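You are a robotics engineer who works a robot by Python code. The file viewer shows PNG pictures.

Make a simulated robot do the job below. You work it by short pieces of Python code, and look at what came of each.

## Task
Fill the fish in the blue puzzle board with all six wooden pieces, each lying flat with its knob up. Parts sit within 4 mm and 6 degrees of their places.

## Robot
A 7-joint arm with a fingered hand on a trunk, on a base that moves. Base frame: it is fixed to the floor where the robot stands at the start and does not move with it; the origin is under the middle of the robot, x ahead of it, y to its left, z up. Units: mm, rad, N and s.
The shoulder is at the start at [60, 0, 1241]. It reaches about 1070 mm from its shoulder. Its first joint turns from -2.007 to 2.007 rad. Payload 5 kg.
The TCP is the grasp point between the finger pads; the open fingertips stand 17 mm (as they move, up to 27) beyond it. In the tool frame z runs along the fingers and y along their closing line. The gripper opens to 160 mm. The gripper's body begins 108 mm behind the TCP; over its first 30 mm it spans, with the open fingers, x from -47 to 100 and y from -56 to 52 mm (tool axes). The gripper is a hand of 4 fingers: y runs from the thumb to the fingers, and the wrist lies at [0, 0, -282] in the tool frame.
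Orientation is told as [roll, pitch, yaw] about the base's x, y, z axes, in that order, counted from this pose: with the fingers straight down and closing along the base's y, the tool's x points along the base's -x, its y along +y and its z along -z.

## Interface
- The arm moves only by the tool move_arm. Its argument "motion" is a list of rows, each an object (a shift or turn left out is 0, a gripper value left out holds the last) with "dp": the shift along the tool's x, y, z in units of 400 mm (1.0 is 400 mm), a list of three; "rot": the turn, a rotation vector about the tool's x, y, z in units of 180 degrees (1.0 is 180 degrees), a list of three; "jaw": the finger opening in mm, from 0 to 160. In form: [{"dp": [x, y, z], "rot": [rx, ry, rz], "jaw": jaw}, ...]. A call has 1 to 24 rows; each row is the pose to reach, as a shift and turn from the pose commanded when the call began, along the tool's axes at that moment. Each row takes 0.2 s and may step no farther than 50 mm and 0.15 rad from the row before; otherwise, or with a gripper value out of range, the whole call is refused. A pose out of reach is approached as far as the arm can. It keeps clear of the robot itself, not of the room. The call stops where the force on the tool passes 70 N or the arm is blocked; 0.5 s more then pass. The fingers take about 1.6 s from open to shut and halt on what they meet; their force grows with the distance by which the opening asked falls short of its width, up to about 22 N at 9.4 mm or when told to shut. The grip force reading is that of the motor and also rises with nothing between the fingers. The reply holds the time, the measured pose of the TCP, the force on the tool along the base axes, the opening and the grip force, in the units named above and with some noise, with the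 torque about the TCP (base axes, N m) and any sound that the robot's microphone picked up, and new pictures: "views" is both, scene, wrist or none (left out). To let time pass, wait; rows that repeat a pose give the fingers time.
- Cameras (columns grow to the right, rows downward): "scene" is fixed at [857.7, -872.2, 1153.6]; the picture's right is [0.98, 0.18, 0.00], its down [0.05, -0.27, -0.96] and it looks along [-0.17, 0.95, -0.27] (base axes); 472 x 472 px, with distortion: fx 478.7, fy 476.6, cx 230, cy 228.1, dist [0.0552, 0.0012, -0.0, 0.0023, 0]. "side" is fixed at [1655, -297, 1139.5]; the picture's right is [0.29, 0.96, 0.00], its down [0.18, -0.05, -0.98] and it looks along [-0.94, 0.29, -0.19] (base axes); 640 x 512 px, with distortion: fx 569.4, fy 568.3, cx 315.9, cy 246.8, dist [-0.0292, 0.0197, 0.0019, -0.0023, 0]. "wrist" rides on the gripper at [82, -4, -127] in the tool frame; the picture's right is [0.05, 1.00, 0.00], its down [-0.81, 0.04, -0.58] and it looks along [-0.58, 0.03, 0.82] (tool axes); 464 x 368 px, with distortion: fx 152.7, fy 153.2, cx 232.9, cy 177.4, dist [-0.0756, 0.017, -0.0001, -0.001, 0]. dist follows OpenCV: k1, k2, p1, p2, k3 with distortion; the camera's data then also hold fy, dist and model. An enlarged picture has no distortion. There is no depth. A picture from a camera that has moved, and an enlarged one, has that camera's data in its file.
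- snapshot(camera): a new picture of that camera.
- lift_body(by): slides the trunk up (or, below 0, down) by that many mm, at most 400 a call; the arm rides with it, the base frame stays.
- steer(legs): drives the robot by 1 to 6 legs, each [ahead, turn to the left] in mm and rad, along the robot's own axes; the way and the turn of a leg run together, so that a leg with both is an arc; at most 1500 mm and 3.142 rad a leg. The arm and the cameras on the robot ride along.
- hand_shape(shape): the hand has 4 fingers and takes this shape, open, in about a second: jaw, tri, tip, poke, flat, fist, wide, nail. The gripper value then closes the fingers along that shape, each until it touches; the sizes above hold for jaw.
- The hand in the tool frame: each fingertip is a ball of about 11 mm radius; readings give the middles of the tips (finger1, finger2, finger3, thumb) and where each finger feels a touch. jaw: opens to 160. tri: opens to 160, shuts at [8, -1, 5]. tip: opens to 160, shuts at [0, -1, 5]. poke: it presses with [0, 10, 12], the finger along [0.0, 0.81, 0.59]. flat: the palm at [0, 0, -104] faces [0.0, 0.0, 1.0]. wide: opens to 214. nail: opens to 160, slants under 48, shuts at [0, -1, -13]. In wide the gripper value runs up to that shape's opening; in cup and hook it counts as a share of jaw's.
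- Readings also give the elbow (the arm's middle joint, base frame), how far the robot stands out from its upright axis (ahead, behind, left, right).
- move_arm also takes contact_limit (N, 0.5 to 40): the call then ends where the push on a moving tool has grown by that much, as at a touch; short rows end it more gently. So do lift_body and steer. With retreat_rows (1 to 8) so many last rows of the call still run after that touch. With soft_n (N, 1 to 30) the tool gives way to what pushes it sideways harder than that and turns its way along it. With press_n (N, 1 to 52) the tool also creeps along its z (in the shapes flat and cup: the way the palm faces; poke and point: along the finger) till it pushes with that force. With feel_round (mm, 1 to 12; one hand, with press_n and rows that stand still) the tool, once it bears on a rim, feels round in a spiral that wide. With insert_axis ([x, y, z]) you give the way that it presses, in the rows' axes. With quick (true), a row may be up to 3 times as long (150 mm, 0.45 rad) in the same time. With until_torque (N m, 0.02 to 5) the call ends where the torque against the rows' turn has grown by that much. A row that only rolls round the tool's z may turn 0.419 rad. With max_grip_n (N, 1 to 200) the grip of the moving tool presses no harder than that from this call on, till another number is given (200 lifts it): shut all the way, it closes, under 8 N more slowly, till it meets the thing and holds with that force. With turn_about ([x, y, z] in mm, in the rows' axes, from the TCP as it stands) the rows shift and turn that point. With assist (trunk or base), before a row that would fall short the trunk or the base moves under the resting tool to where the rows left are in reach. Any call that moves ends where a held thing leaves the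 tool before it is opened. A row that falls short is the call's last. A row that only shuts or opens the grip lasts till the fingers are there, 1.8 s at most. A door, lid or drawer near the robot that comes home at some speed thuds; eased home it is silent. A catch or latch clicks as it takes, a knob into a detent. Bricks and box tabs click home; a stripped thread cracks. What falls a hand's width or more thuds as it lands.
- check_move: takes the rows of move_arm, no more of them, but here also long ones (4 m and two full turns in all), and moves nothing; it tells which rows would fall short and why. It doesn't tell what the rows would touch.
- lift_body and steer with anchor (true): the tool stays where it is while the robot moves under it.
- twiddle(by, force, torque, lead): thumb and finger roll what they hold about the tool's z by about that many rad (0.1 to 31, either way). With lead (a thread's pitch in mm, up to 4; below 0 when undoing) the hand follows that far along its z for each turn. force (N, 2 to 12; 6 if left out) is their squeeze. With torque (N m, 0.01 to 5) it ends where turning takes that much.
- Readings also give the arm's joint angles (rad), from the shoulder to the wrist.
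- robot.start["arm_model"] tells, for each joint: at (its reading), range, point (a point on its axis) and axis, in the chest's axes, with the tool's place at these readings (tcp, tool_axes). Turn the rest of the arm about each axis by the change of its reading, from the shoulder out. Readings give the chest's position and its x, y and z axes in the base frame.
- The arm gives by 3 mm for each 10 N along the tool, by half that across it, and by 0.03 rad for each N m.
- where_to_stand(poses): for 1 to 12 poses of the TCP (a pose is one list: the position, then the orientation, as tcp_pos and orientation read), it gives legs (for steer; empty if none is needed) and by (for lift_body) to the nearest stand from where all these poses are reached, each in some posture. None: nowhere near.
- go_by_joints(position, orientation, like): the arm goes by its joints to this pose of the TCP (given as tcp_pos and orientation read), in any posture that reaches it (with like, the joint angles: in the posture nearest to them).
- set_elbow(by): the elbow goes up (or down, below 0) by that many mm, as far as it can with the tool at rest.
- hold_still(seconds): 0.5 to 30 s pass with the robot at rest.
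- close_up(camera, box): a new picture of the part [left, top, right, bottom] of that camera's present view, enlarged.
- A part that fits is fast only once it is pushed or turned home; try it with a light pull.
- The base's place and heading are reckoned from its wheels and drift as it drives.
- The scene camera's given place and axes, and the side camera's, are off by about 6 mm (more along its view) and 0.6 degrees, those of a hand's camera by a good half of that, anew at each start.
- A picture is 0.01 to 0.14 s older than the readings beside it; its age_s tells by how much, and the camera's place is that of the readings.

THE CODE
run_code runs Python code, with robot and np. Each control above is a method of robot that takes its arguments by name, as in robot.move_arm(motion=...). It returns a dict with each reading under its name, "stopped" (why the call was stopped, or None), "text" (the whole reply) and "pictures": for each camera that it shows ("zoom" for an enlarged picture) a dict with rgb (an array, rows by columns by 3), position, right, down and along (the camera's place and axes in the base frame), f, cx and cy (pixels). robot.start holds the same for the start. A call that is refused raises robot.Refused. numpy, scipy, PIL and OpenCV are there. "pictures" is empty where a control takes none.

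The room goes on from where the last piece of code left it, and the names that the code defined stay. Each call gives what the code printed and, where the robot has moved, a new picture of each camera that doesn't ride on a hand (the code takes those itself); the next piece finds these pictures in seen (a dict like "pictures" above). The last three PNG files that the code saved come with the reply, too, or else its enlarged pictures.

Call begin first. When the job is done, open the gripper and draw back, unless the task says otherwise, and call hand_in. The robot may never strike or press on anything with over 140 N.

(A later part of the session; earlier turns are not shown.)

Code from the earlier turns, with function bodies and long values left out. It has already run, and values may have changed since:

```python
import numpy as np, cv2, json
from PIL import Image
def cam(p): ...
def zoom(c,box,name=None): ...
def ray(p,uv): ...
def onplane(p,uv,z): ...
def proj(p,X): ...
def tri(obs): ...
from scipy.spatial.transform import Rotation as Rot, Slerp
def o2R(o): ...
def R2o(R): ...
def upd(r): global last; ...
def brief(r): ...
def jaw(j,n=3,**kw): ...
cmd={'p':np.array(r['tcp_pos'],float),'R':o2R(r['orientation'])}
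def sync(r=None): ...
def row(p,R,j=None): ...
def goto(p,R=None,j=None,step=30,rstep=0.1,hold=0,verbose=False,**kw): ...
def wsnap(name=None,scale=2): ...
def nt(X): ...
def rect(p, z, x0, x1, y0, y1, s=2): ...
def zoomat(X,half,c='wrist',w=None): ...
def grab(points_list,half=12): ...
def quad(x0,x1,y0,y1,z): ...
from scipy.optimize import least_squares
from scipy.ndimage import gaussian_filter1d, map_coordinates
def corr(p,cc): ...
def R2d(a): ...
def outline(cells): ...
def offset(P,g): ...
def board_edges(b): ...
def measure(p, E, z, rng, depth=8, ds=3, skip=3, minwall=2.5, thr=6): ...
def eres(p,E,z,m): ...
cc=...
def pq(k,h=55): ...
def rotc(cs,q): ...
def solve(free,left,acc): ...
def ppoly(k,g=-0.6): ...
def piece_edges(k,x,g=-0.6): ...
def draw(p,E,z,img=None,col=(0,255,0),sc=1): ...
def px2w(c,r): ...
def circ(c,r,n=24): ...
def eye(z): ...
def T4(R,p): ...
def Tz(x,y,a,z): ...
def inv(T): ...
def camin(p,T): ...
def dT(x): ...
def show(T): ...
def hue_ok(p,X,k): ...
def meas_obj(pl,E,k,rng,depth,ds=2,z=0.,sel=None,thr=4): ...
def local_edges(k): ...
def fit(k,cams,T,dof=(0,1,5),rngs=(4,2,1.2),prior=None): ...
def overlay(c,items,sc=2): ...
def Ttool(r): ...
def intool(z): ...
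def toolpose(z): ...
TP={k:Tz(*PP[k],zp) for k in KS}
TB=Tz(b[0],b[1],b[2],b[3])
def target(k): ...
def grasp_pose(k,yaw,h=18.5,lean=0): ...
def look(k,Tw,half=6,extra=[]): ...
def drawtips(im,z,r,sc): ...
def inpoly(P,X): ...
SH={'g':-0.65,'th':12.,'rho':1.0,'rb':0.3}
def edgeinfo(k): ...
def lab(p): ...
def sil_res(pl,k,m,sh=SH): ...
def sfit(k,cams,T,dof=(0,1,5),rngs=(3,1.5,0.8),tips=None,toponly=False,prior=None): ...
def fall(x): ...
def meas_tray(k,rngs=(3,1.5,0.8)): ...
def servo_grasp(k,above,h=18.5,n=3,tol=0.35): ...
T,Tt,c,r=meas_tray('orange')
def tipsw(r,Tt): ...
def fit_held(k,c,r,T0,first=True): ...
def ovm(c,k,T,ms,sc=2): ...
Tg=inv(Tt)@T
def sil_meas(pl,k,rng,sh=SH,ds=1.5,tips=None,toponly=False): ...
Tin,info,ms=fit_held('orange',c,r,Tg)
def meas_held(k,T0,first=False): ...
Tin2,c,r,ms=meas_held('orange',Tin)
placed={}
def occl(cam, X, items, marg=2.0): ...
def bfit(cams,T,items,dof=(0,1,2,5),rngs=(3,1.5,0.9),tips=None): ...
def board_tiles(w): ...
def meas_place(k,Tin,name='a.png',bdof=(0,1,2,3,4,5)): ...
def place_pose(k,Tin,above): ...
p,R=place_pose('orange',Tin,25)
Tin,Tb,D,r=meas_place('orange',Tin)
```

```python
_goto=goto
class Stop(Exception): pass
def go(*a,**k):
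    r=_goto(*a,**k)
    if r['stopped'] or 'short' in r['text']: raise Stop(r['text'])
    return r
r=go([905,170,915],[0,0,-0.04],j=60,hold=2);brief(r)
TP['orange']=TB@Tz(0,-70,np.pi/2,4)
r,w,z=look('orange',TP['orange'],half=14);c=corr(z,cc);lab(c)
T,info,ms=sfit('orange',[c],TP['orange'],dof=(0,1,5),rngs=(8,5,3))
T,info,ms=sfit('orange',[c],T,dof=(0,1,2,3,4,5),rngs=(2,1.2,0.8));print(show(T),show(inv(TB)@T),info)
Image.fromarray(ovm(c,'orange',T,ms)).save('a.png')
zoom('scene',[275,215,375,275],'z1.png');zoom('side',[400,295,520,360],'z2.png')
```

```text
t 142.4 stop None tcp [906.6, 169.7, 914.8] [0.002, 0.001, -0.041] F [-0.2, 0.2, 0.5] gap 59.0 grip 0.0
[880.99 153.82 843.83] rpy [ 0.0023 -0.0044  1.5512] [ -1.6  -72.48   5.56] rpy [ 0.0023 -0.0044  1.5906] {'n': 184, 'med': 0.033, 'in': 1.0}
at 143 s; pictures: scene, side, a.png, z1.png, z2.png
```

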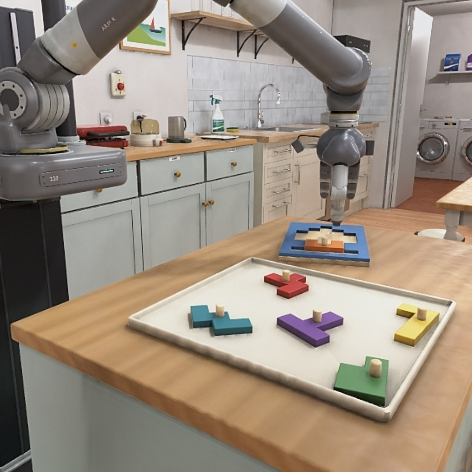

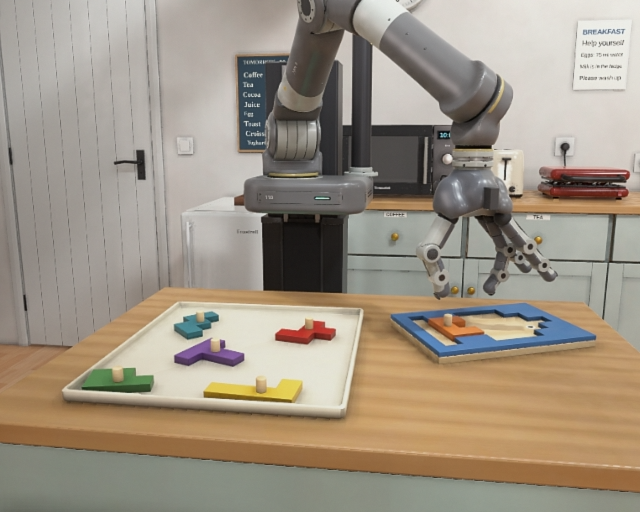

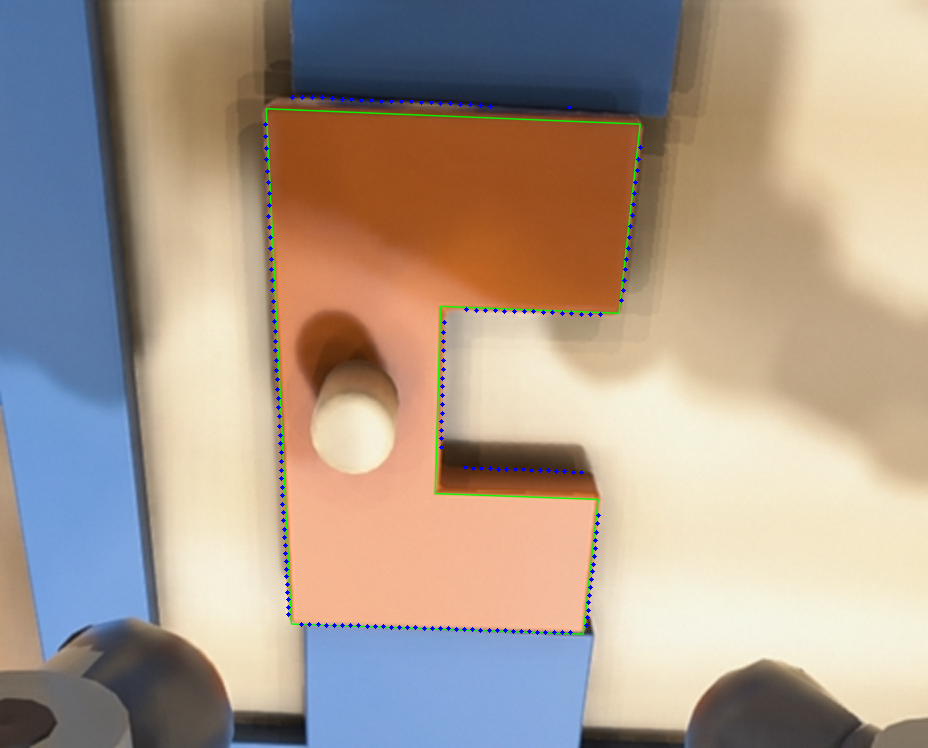

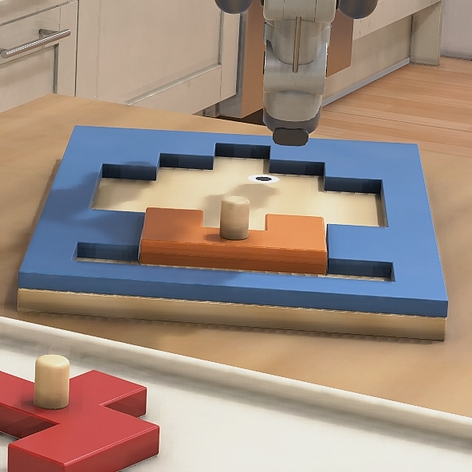

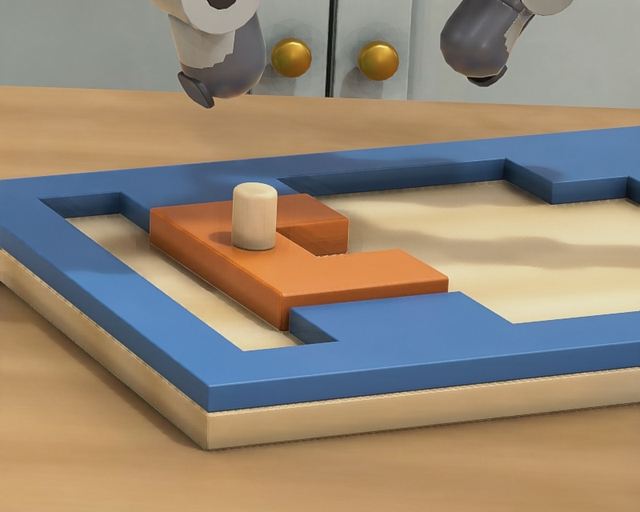

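```python
TP['orange']=Tz(T[0,3],T[1,3],1.5512,842.8)
for j in (30,22,17,13,9,5):
    r=jaw(j,3);print(j,r['finger_gap'],r['grip_force'],r['fingertips'])
r=jaw(0,3,max_grip_n=4);print(r['finger_gap'],r['grip_force'],r['fingertips'],r.get('touch'))
zoom('side',[425,255,505,310],'z1.png')
r=jaw(17,3);print(r['finger_gap'],r['grip_force'],r['fingertips'])
zoom('side',[425,255,505,310],'z2.png')
z=zoom('wrist',[200,140,270,195]);Image.fromarray(drawtips(cv2.resize(z['rgb'],None,fx=2,fy=2),z,r,2)).save('a.png')
```

```text
30 28.7 0.1 [[30.1, 125.3, -15.2], [-0.3, 25.5, 5.4], [-29.9, 121.9, -11.9], [-0.3, -27.6, 4.4]]
22 20.7 0.0 [[30.1, 125.3, -15.2], [-0.2, 21.4, 6.0], [-30.0, 118.4, -9.4], [0.2, -24.3, 5.1]]
17 17.0 0.1 [[29.6, 120.2, -11.5], [0.1, 19.2, 5.6], [-29.9, 124.3, -15.0], [0.3, -20.5, 4.4]]
13 12.8 0.1 [[30.0, 125.5, -14.5], [0.3, 16.6, 6.1], [-29.9, 125.5, -14.9], [0.2, -18.8, 4.8]]
9 8.7 0.0 [[30.1, 122.3, -12.0], [-0.4, 15.2, 5.8], [-29.4, 123.6, -13.8], [-0.2, -16.5, 4.2]]
5 4.5 0.1 [[30.1, 122.3, -12.0], [-0.6, 13.3, 6.0], [-30.1, 125.0, -14.9], [0.2, -14.9, 3.3]]
0.1 4.1 [[30.3, 113.4, -5.2], [-0.5, 9.3, 6.5], [-30.1, 109.6, -3.1], [-0.1, -10.8, 4.0]] None
16.3 0.1 [[29.9, 124.8, -16.1], [0.1, 19.3, 5.3], [-29.6, 124.5, -15.4], [0.1, -21.3, 4.1]]
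at 153 s; pictures: scene, side, z1.png, z2.png, a.png
```

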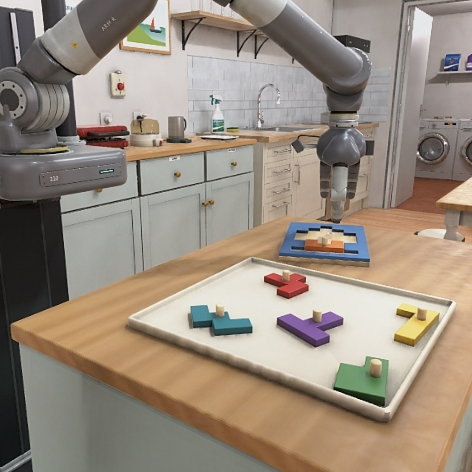

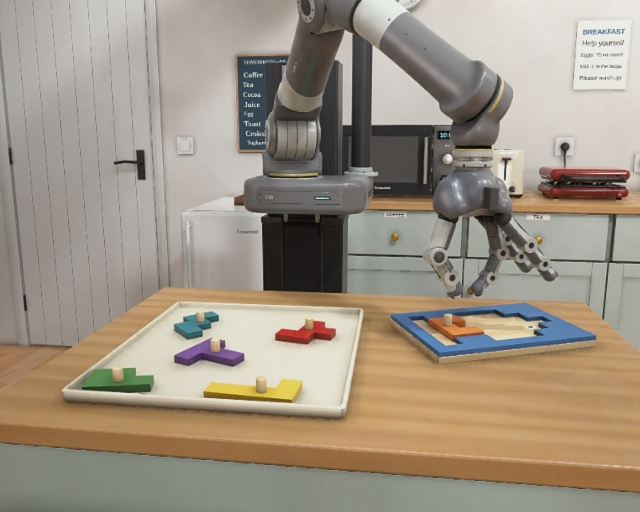

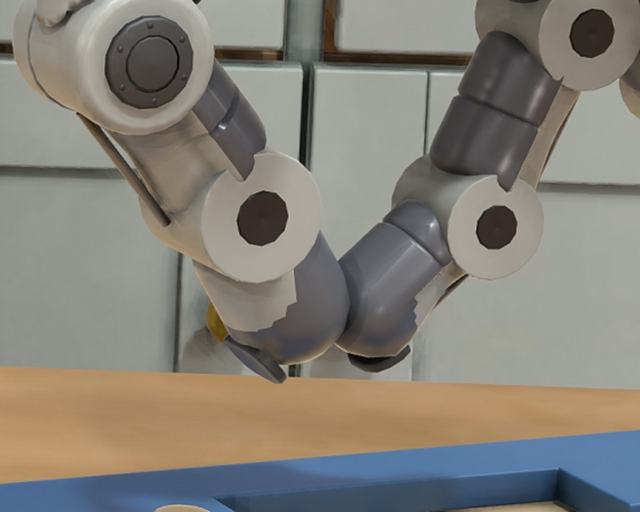

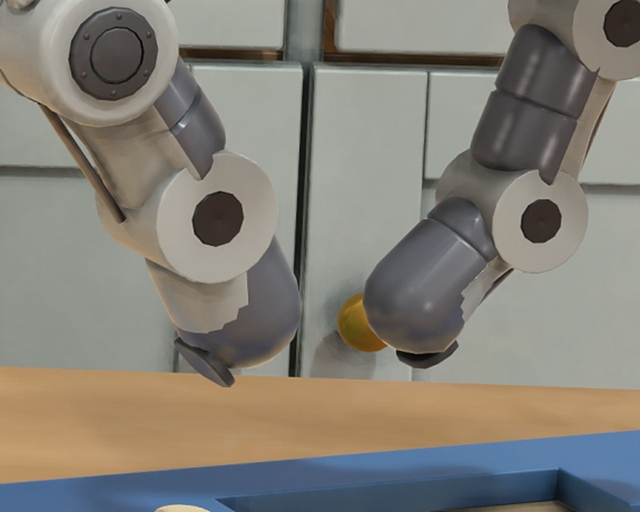

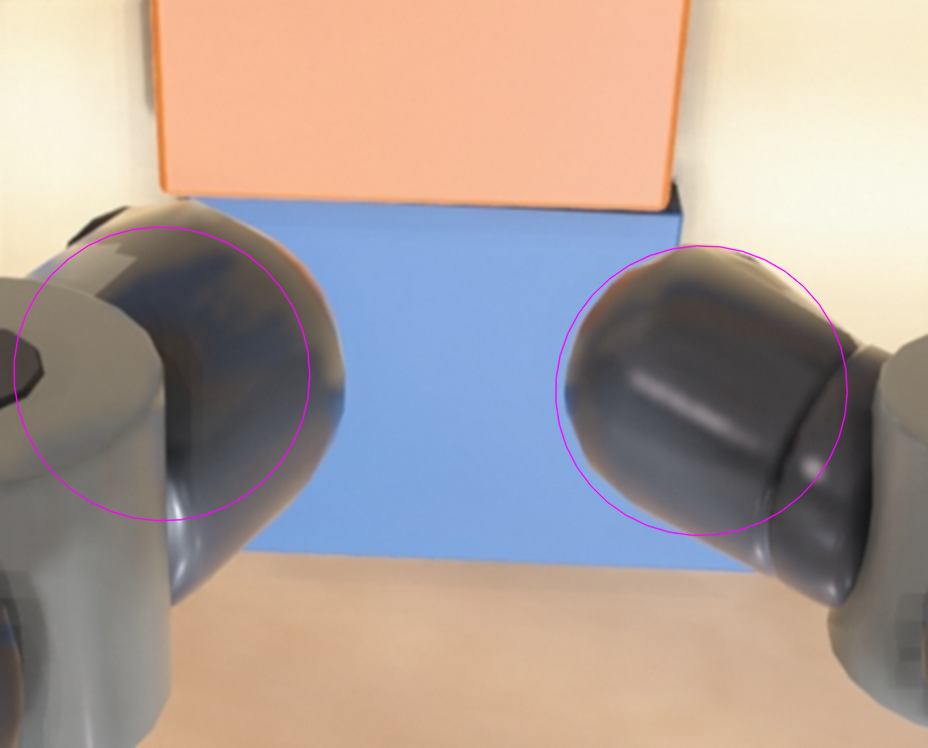

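```python
def touch(r):
    return [l for l in r['text'].split('\n') if l.startswith('touch')]
def rep(r):
    print('gap',r['finger_gap'],'grip',r['grip_force'],'F',r.get('mean force',r['ft_force']),'tips',r['fingertips'][1],r['fingertips'][3],'spare',r['fingertips'][0],touch(r))
goto=go
PIN=np.array([0,0.0,0])
k='orange'
p,R=grasp_pose(k,1.5512-np.pi/2,h=16.3)
r=go(p+[0,0,25],R,j=30,hold=2)
T,Tt,c,r=servo_grasp(k,8,h=16.3,n=3,tol=0.3)
r=go(cmd['p']+[0,0,-8],j=22,step=2,hold=2,contact_limit=3);rep(r)
T,Tt,c,r=meas_tray(k)
zoom('side',[420,295,490,345],'z1.png')
Image.fromarray(drawtips(overlay(c,[(k,T,(0,255,0))]),c,r,2)).save('a.png')
```

```text
tray [882.61 153.11 844.16] rpy [0.     0.     1.5498] {'n': 146, 'med': 0.031, 'in': 0.91} | in tool [-2.64 -2.05 40.31] rpy [3.1394 0.0001 1.5681] | tool [880.1 155.2 884.5] read [880.3, 154.8, 884.1] cmd [881.  153.8 884.1]
  err [  2.51  -2.11 -16.02]
tray [883.22 153.58 843.14] rpy [0.     0.     1.5509] {'n': 146, 'med': 0.028, 'in': 0.89} | in tool [ 1.59  1.14 24.05] rpy [ 3.1369 -0.0004  1.5681] | tool [884.9 152.4 867.2] read [883.8, 152.1, 867.2] cmd [883.5 151.7 868.1]
  err [-1.66  1.18  0.26]
tray [882.59 151.95 843.34] rpy [0.     0.     1.5513] {'n': 145, 'med': 0.034, 'in': 0.9} | in tool [ 0.55  0.17 24.82] rpy [ 3.138  -0.0007  1.5679] | tool [883.2 151.8 868.2] read [883.4, 153.2, 867.2] cmd [881.8 152.9 868.3]
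  err [-0.62  0.2  -0.52]
gap 24.2 grip 0.0 F [-0.25, -0.16, -0.21] tips [0.7, 20.8, 5.8] [0.4, -23.6, 4.4] spare [29.7, 124.5, -14.7] []
tray [883.84 153.22 843.66] rpy [0.     0.     1.5518] {'n': 113, 'med': 0.025, 'in': 0.96} | in tool [ 0.76  0.81 16.78] rpy [3.1401 0.     1.5679] | tool [884.6 152.4 860.4] read [883.2, 152.4, 860.0] cmd [881.8 152.9 860.3]
at 159 s; pictures: scene, side, z1.png, a.png
```

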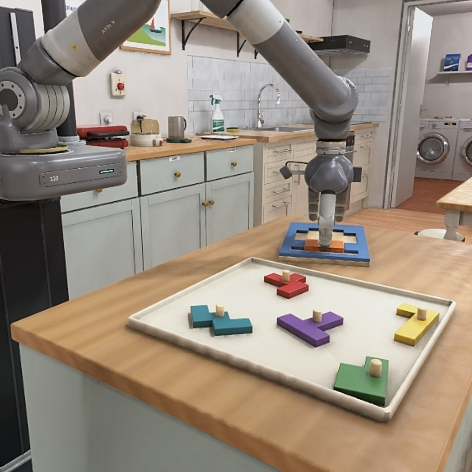

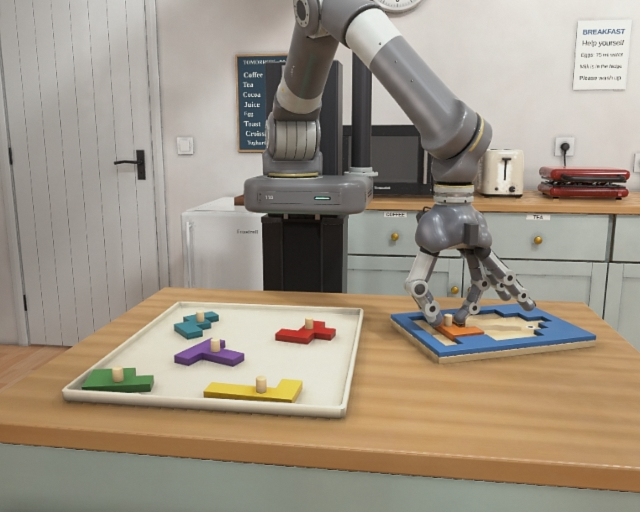

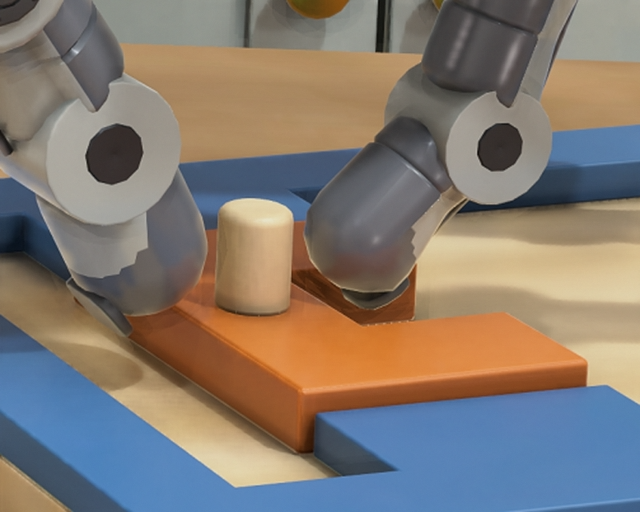

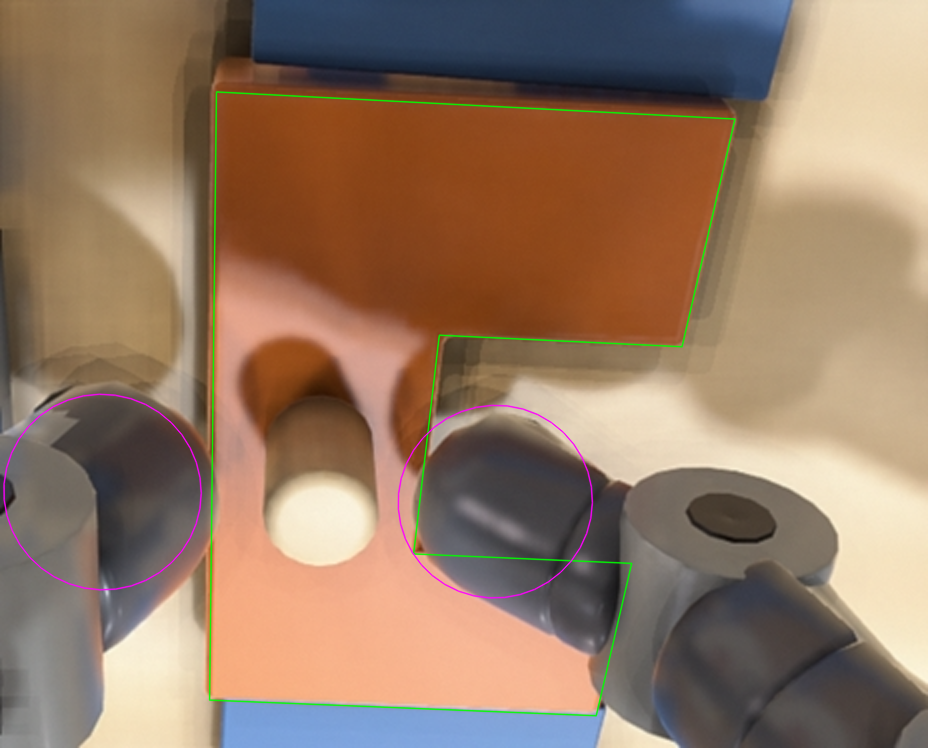

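```python
def center(k,xt=-0.2,yt=0.0,h=None,n=4,tol=0.25):
    for it in range(n):
        T,Tt,c,r=meas_tray(k,rngs=(2.5,1.2,0.8))
        Ti=inv(Tt)@T
        kc=(Ti@np.array([0,0,12,1]))[:3]
        e=np.array([kc[0]-xt,kc[1]-yt,0 if h is None else Ti[2,3]-h])
        print('   knob in tool',np.round(kc,2))
        if (abs(e[0])<tol and abs(e[1])<0.6 and abs(e[2])<0.5) or it==n-1: break
        go(cmd['p']+cmd['R']@e,hold=2)
    return Ti
Tg=center(k)
r=jaw(16,2);rep(r)
r=jaw(0,5,max_grip_n=5);rep(r)
r=upd(robot.hold_still(seconds=1));rep(r)
Tin,c,r,ms=meas_held(k,Tg,True);rep(r)
zoom('side',[420,295,490,345],'z1.png')
Image.fromarray(drawtips(ovm(c,k,Tin,ms),c,r,2)).save('a.png')
```

```text
tray [883.84 153.23 843.65] rpy [0.     0.     1.5517] {'n': 114, 'med': 0.024, 'in': 0.95} | in tool [ 0.76  0.83 16.78] rpy [3.1401 0.     1.568 ] | tool [884.6 152.4 860.4] read [883.2, 152.4, 860.0] cmd [881.8 152.9 860.3]
   knob in tool [0.77 0.82 4.78]
tray [882.86 153.36 842.66] rpy [0.     0.     1.5478] {'n': 114, 'med': 0.038, 'in': 0.94} | in tool [-0.27 -0.1  16.65] rpy [ 3.1374 -0.0011  1.5682] | tool [882.7 153.4 859.3] read [882.4, 153.4, 861.3] cmd [880.9 153.7 860.3]
   knob in tool [-0.22 -0.08  4.65]
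gap 14.6 grip 0.1 F [-0.19, 0.16, -0.18] tips [-0.1, 17.4, 6.2] [-0.3, -20.8, 4.1] spare [30.0, 124.1, -13.9] []
gap 9.2 grip 5.1 F [0.0, 0.09, 0.64] tips [0.4, 16.0, 5.9] [-0.2, -17.1, 3.7] spare [29.7, 101.9, 1.2] ['touch: [-, [-0.4, 11.2, 13.6], -, [0.3, -6.3, 5.2]]']
gap 9.2 grip 4.9 F [0.2, 0.22, 1.17] tips [0.4, 16.0, 5.9] [-0.2, -17.1, 3.7] spare [29.7, 100.0, 2.2] ['touch: [-, [-0.4, 10.9, 14.1], -, [0.6, -6.5, 5.3]]']
held [-0.41  0.29 16.09] rpy [ 3.1396 -0.0271  1.5675] {'n': 110, 'med': 0.034, 'in': 0.88} | world [882.94 153.92 843.64] rpy [0.0021 0.0239 1.5485] gap 9.2 4.8 F [0.12, 0.11, 1.13]
gap 9.2 grip 4.8 F [0.12, 0.11, 1.13] tips [0.4, 16.0, 5.9] [-0.2, -17.1, 3.7] spare [29.7, 100.0, 2.2] ['touch: [-, [-0.3, 11.7, 14.0], -, [-0.2, -6.4, 4.9]]']
at 165 s; pictures: scene, side, z1.png, a.png
```

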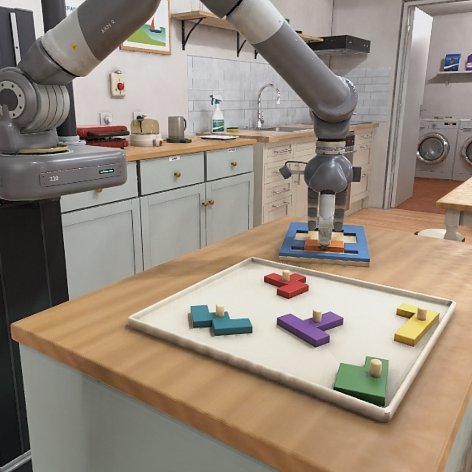

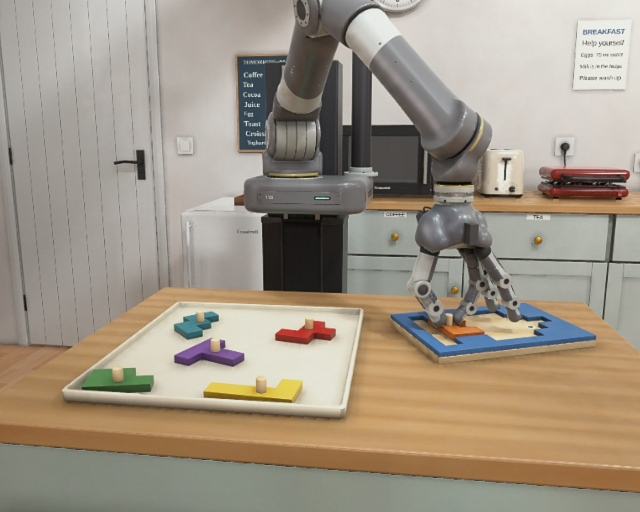

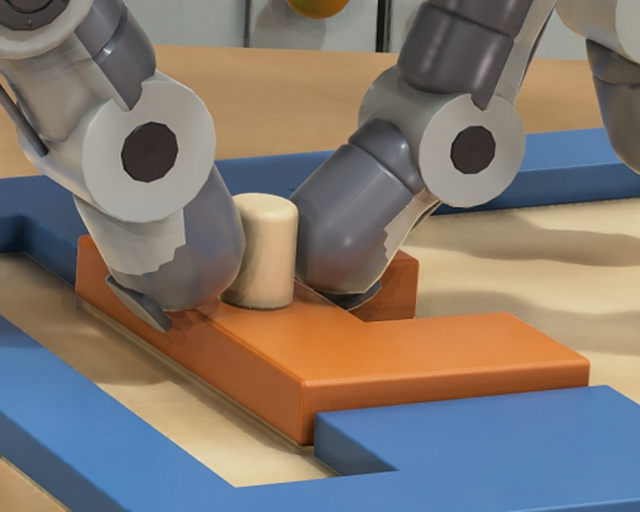

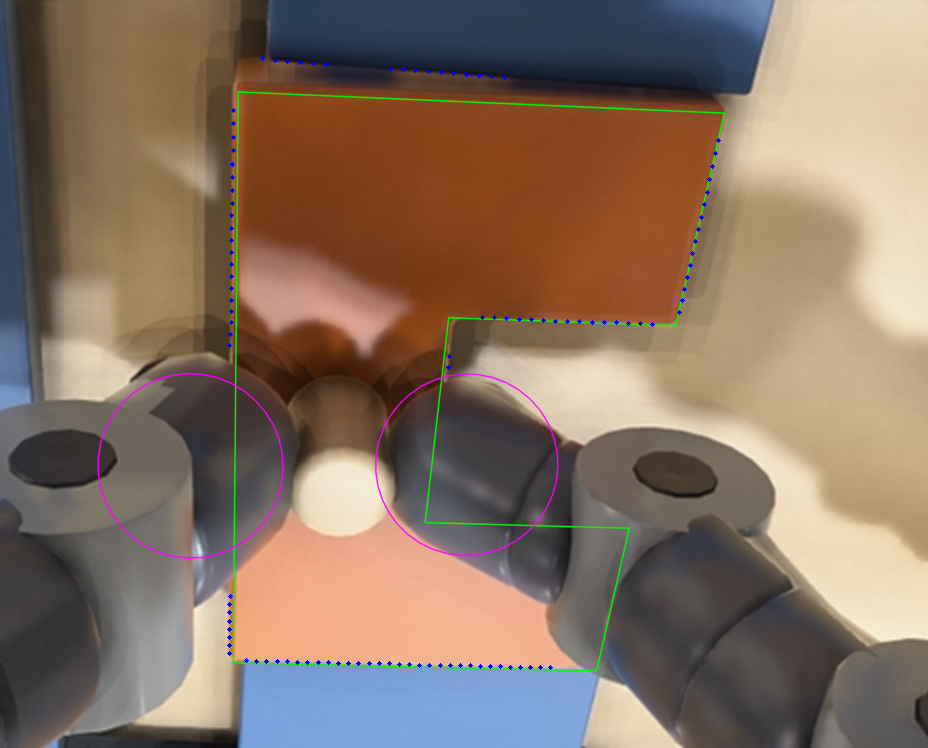

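```python
r=go(cmd['p']+[0,0,4],step=1,hold=1,contact_limit=5);rep(r)
Tin,c,r,ms=meas_held(k,Tin,True);rep(r)
r=go(cmd['p']+[0,0,10],step=2,hold=1,contact_limit=5);rep(r)
Tin,c,r,ms=meas_held(k,Tin,True);rep(r)
zoom('side',[420,290,490,340],'z1.png')
Image.fromarray(drawtips(ovm(c,k,Tin,ms),c,r,2)).save('a.png')
```

```text
gap 9.1 grip 4.6 F [-0.1, -0.8, 0.2] tips [0.5, 15.0, 6.7] [-0.2, -17.1, 3.7] spare [29.7, 100.0, 2.2] ['touch: [-, [1.0, 9.1, 8.8], -, [0.0, -7.6, 6.1]]']
held [-0.8   0.37 16.71] rpy [ 3.1232 -0.0743  1.579 ] {'n': 111, 'med': 0.024, 'in': 0.91} | world [882.31 153.43 848.28] rpy [-0.0164  0.0736  1.5394] gap 9.1 5.1 F [0.04, 0.18, -0.51]
gap 9.1 grip 5.1 F [0.04, 0.18, -0.51] tips [0.5, 15.0, 6.7] [-0.2, -17.1, 3.7] spare [29.7, 100.0, 2.2] ['touch: [-, [1.5, 9.2, 8.8], -, [0.2, -7.3, 5.8]]']
gap 9.1 grip 5.1 F [-0.4, -0.5, -2.0] tips [0.5, 15.0, 6.7] [-0.2, -17.1, 3.7] spare [29.7, 100.0, 2.2] ['touch: [-, [0.8, 9.4, 9.3], -, [0.0, -7.4, 6.5]]']
held [-0.58  0.3  16.45] rpy [ 3.1254 -0.0734  1.5778] {'n': 125, 'med': 0.036, 'in': 0.99} | world [882.39 152.36 857.04] rpy [-0.0142  0.0736  1.5422] gap 9.1 4.9 F [0.17, -0.04, -0.4]
gap 9.1 grip 4.9 F [0.17, -0.04, -0.4] tips [0.5, 15.0, 6.7] [-0.2, -17.1, 3.7] spare [29.7, 100.0, 2.2] ['touch: [-, [1.3, 8.6, 9.4], -, [0.0, -6.8, 5.7]]']
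at 169 s; pictures: scene, side, z1.png, a.png
```

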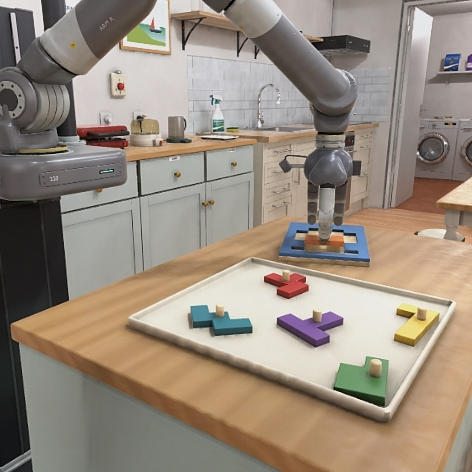

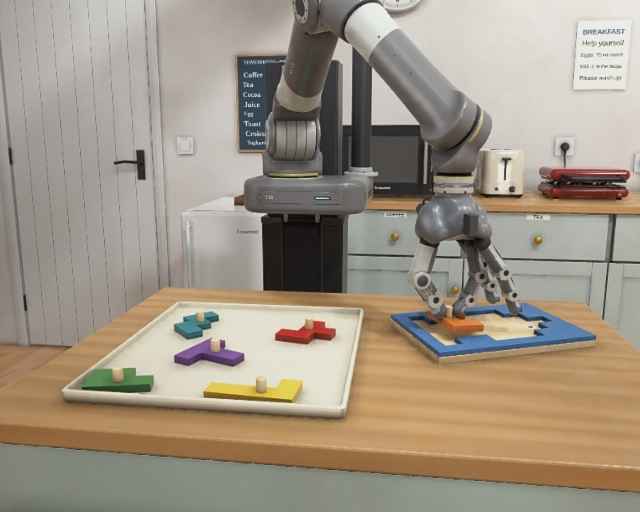

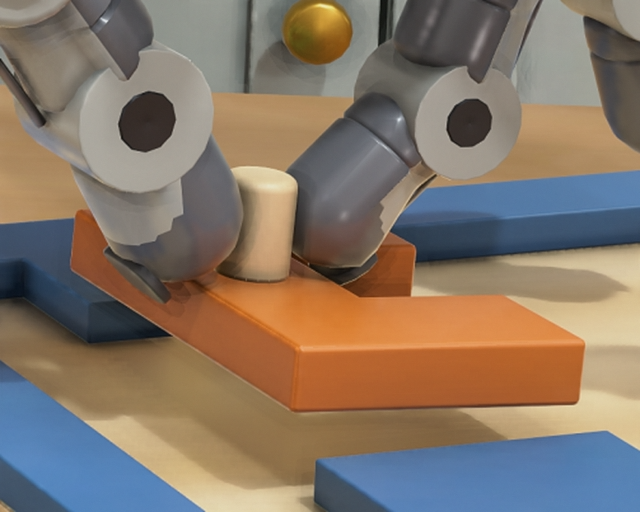

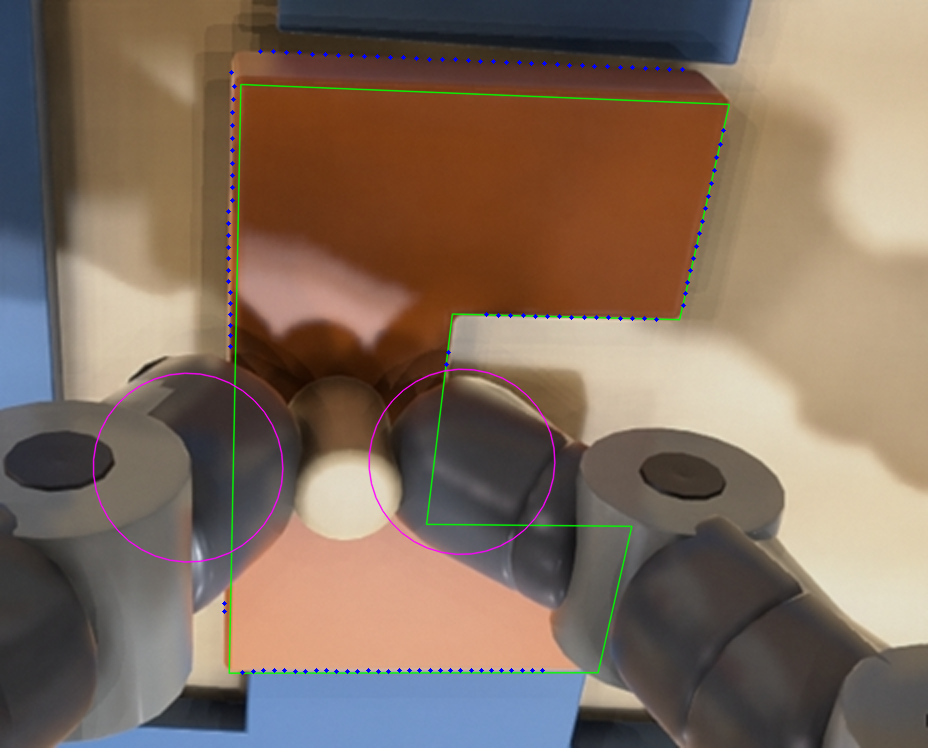

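```python
p,R=place_pose(k,Tin,14);print(p,R2o(R),cmd['p'])
r=go([cmd['p'][0],cmd['p'][1]+5,p[2]],R,step=4,rstep=0.03,hold=1);rep(r)
Tin,c,r,ms=meas_held(k,Tin)
r=go(p,R,step=7,rstep=0.03,hold=2);rep(r)
Tin,Tb,D,r=meas_place(k,Tin);rep(r)
```

```text
[913.6037824  237.57267111 872.66006257] [ 0.07352044  0.01566789 -0.03246384] [880.88245184 153.73569953 874.3451009 ]
gap 9.1 grip 4.9 F [-0.3, -0.9, 0.5] tips [0.5, 15.0, 6.7] [-0.2, -17.1, 3.7] spare [29.7, 100.0, 2.2] ['touch: [-, [1.2, 9.6, 9.5], -, [0.2, -6.7, 5.9]]']
held [-0.51 -0.16 16.55] rpy [ 3.1294 -0.062   1.5759] {'n': 126, 'med': 0.012, 'in': 1.0} | world [882.02 160.02 855.69] rpy [ 0.0064 -0.0104  1.5342] gap 8.7 5.3 F [0.03, -0.2, -0.6]
gap 8.7 grip 4.8 F [-0.02, 0.03, -0.44] tips [0.5, 15.0, 6.7] [-0.2, -17.1, 3.7] spare [29.7, 100.0, 2.2] ['touch: [-, [1.0, 8.7, 10.3], -, [-0.1, -6.6, 5.7]]']
held [-0.47 -0.25 16.4 ] rpy [ 3.1331 -0.0562  1.5713] {'n': 127, 'med': 0.005, 'in': 1.0} | world [914.59 239.28 856.1 ] rpy [ 0.0102 -0.0162  1.5409] gap 8.7 4.8 F [0.15, 0.14, -0.18]
board [885.55 226.53 838.82] rpy [-0.0005 -0.0002 -0.0386] {'n': 409, 'med': 0.091, 'in': 0.87} 
  piece minus target (board axes): [ 0.53 -0.14 13.28] rpy [0.0167 0.0104 0.0089]
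gap 8.7 grip 4.8 F [0.15, 0.14, -0.18] tips [0.5, 15.0, 6.7] [-0.2, -17.1, 3.7] spare [29.7, 100.0, 2.2] ['touch: [-, [1.4, 9.3, 10.1], -, [-0.2, -7.2, 5.8]]']
at 174 s; pictures: scene, side, a.png
```

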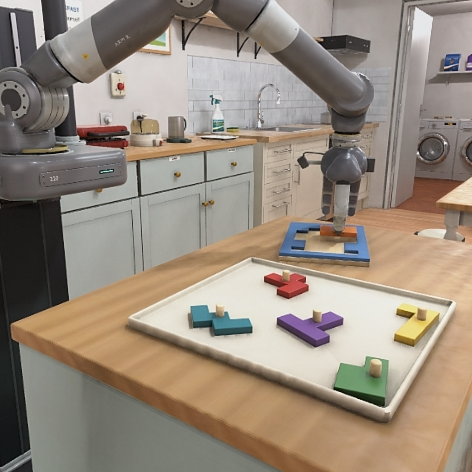

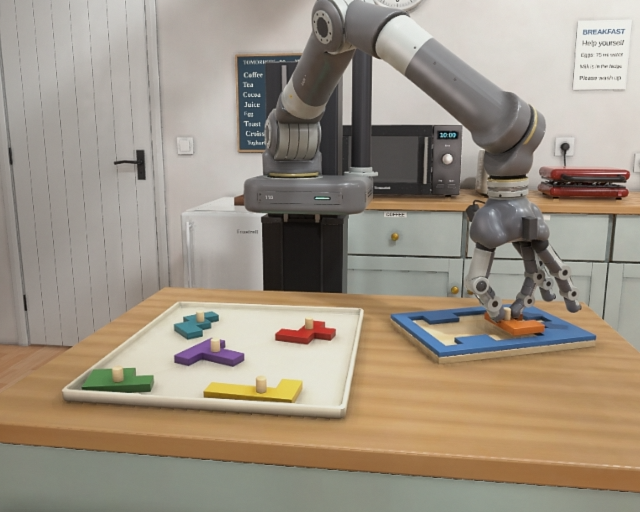

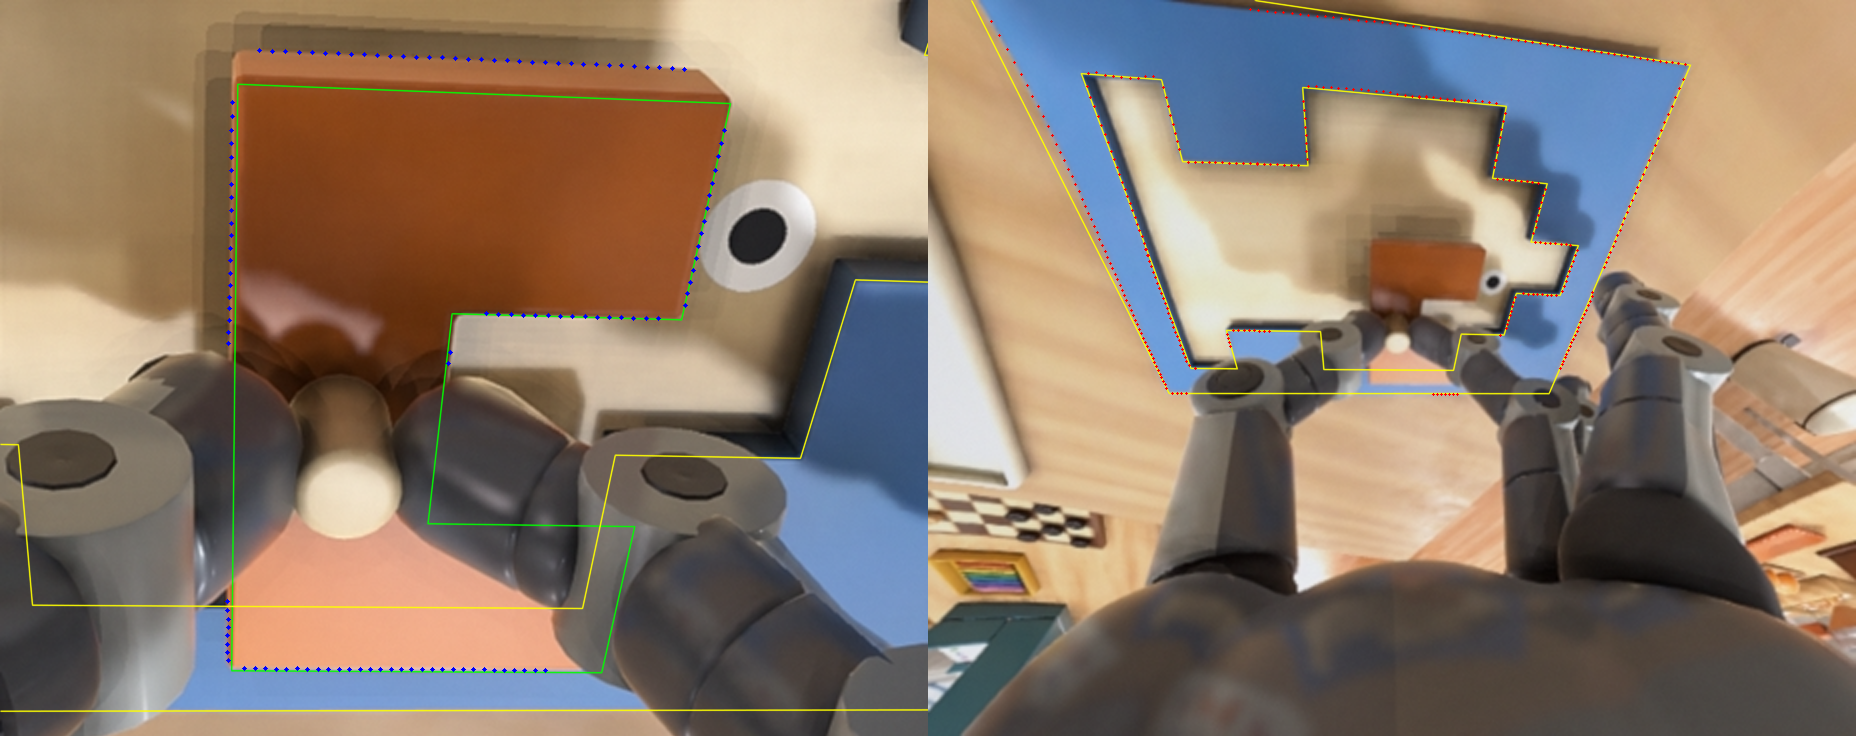

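```python
def correct(k,Tin,Tb,above,off=(0,0,0),**kw):
    tg=target(k).copy();tg=Tz(off[0],off[1],0,above)@tg@Tz(0,0,off[2],0)
    M=Tb@tg@inv(Tin);W=T4(cmd['R'],cmd['p'])@M
    return goto(W[:3,3],W[:3,:3],step=2,rstep=0.02,hold=2,**kw)
def servo_place(k,Tin,Tb,above,off=(0,0,0),n=3,tol=0.3):
    for it in range(n):
        r=correct(k,Tin,Tb,above,off,contact_limit=4)
        Tin,Tb,D,r=meas_place(k,Tin)
        rv=Rot.from_matrix(D[:3,:3]).as_rotvec()
        if np.abs(D[:2,3]-off[:2]).max()<tol and abs(rv[2]-off[2])<0.005 and np.abs(rv[:2]).max()<0.015: break
    return Tin,Tb,D,r
Tin,Tb,D,r=servo_place(k,Tin,Tb,10)
rep(r)
```

```text
held [-0.46 -0.28 16.39] rpy [ 3.133  -0.0567  1.5716] {'n': 127, 'med': 0.004, 'in': 1.0} | world [913.64 238.16 853.36] rpy [-0.002   0.001   1.5304] gap 8.6 4.9 F [0.28, 0.05, 0.01]
board [885.83 225.76 840.01] rpy [-0.0016 -0.0001 -0.0399] {'n': 409, 'med': 0.091, 'in': 0.87} 
  piece minus target (board axes): [-0.71 -0.52  9.37] rpy [ 0.0005 -0.0019 -0.0005]
held [-0.46 -0.27 16.38] rpy [ 3.133  -0.0571  1.5717] {'n': 127, 'med': 0.004, 'in': 1.0} | world [913.53 239.63 851.52] rpy [-0.0011 -0.001   1.5293] gap 8.6 4.6 F [0.19, -0.02, -0.23]
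board [885.54 227.18 837.46] rpy [ 0.0004  0.0013 -0.041 ] {'n': 438, 'med': 0.096, 'in': 0.87} 
  piece minus target (board axes): [-0.56 -0.41 10.1 ] rpy [ 0.0006 -0.0024 -0.0005]
held [-0.47 -0.27 16.38] rpy [ 3.1332 -0.0568  1.5714] {'n': 127, 'med': 0.006, 'in': 1.0} | world [914.06 238.69 852.42] rpy [0.0002 0.0006 1.5309] gap 8.6 4.6 F [0.48, -0.28, -0.5]
board [884.75 225.68 838.08] rpy [-0.0015  0.0018 -0.0396] {'n': 420, 'med': 0.073, 'in': 0.87} 
  piece minus target (board axes): [ 0.74  0.14 10.41] rpy [ 0.001  -0.0016 -0.0003]
gap 8.6 grip 4.6 F [0.48, -0.28, -0.5] tips [0.5, 15.0, 6.7] [-0.2, -17.1, 3.7] spare [29.7, 100.0, 2.2] ['touch: [-, [1.0, 9.0, 10.5], -, [0.1, -7.6, 6.0]]']
at 179 s; pictures: scene, side, a.png
```

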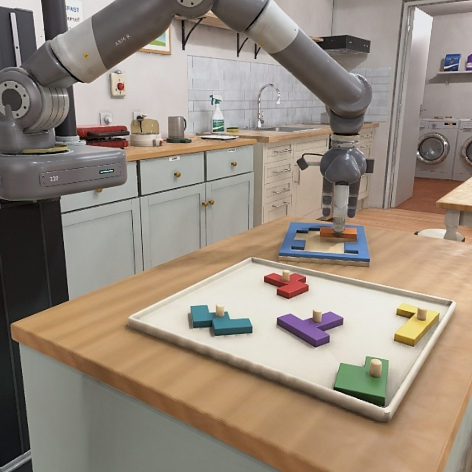

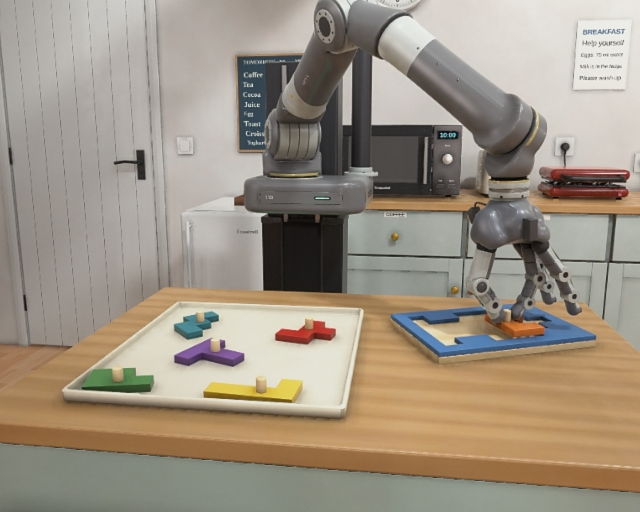

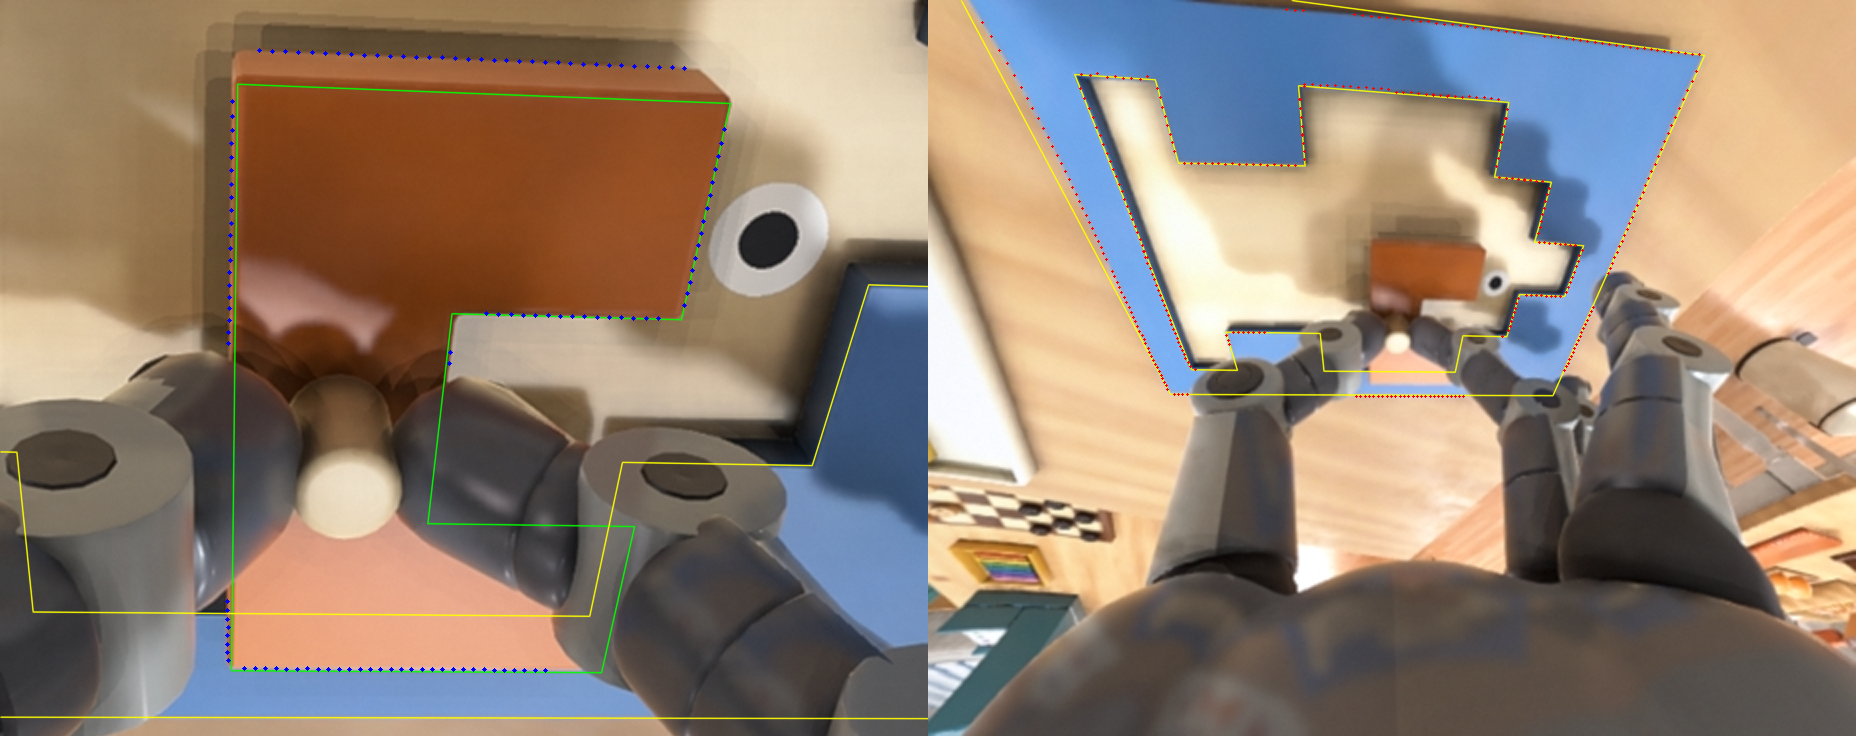

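```python
r=correct(k,Tin,Tb,10,(-1.3,-1.0,0))
r=go(cmd['p']+[0,0,-8.3],step=1.5,hold=1,contact_limit=3);rep(r)
Tin,Tb,D,r=meas_place(k,Tin)
r=correct(k,Tin,Tb,1.2,(0,0,0),contact_limit=3)
Tin,Tb,D,r=meas_place(k,Tin);rep(r)
```

```text
gap 8.6 grip 5.2 F [0.7, -0.1, 0.2] tips [0.5, 15.0, 6.7] [-0.2, -17.1, 3.7] spare [29.7, 100.0, 2.2] ['touch: [-, [1.2, 8.8, 9.9], -, [0.0, -7.3, 6.2]]']
held [-0.5  -0.3  16.36] rpy [ 3.1346 -0.059   1.5726] {'n': 128, 'med': 0.006, 'in': 0.99} | world [913.18 237.54 843.78] rpy [0.001  0.0032 1.5292] gap 8.6 4.8 F [0.26, -0.12, -0.31]
board [885.15 226.09 837.97] rpy [-0.0017  0.0018 -0.0403] {'n': 416, 'med': 0.079, 'in': 0.86} 
  piece minus target (board axes): [-0.47 -1.44  1.87] rpy [-0.0014 -0.0008 -0.0013]
held [-0.52 -0.38 16.21] rpy [ 3.128  -0.0549  1.5697] {'n': 128, 'med': 0.011, 'in': 0.99} | world [912.53 239.02 843.6 ] rpy [ 0.0031 -0.0001  1.5313] gap 8.7 5.2 F [-0.09, -0.08, 0.16]
board [884.85 226.45 838.43] rpy [-0.0008  0.0018 -0.0411] {'n': 414, 'med': 0.076, 'in': 0.85} 
  piece minus target (board axes): [-0.88 -0.31  1.23] rpy [0.0009 0.0014 0.0016]
gap 8.7 grip 5.2 F [-0.09, -0.08, 0.16] tips [0.5, 15.0, 6.7] [-0.2, -17.1, 3.7] spare [29.7, 100.0, 2.2] ['touch: [-, [0.4, 9.1, 10.8], -, [-0.3, -6.9, 5.4]]']
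at 183 s; pictures: scene, side, a.png
```

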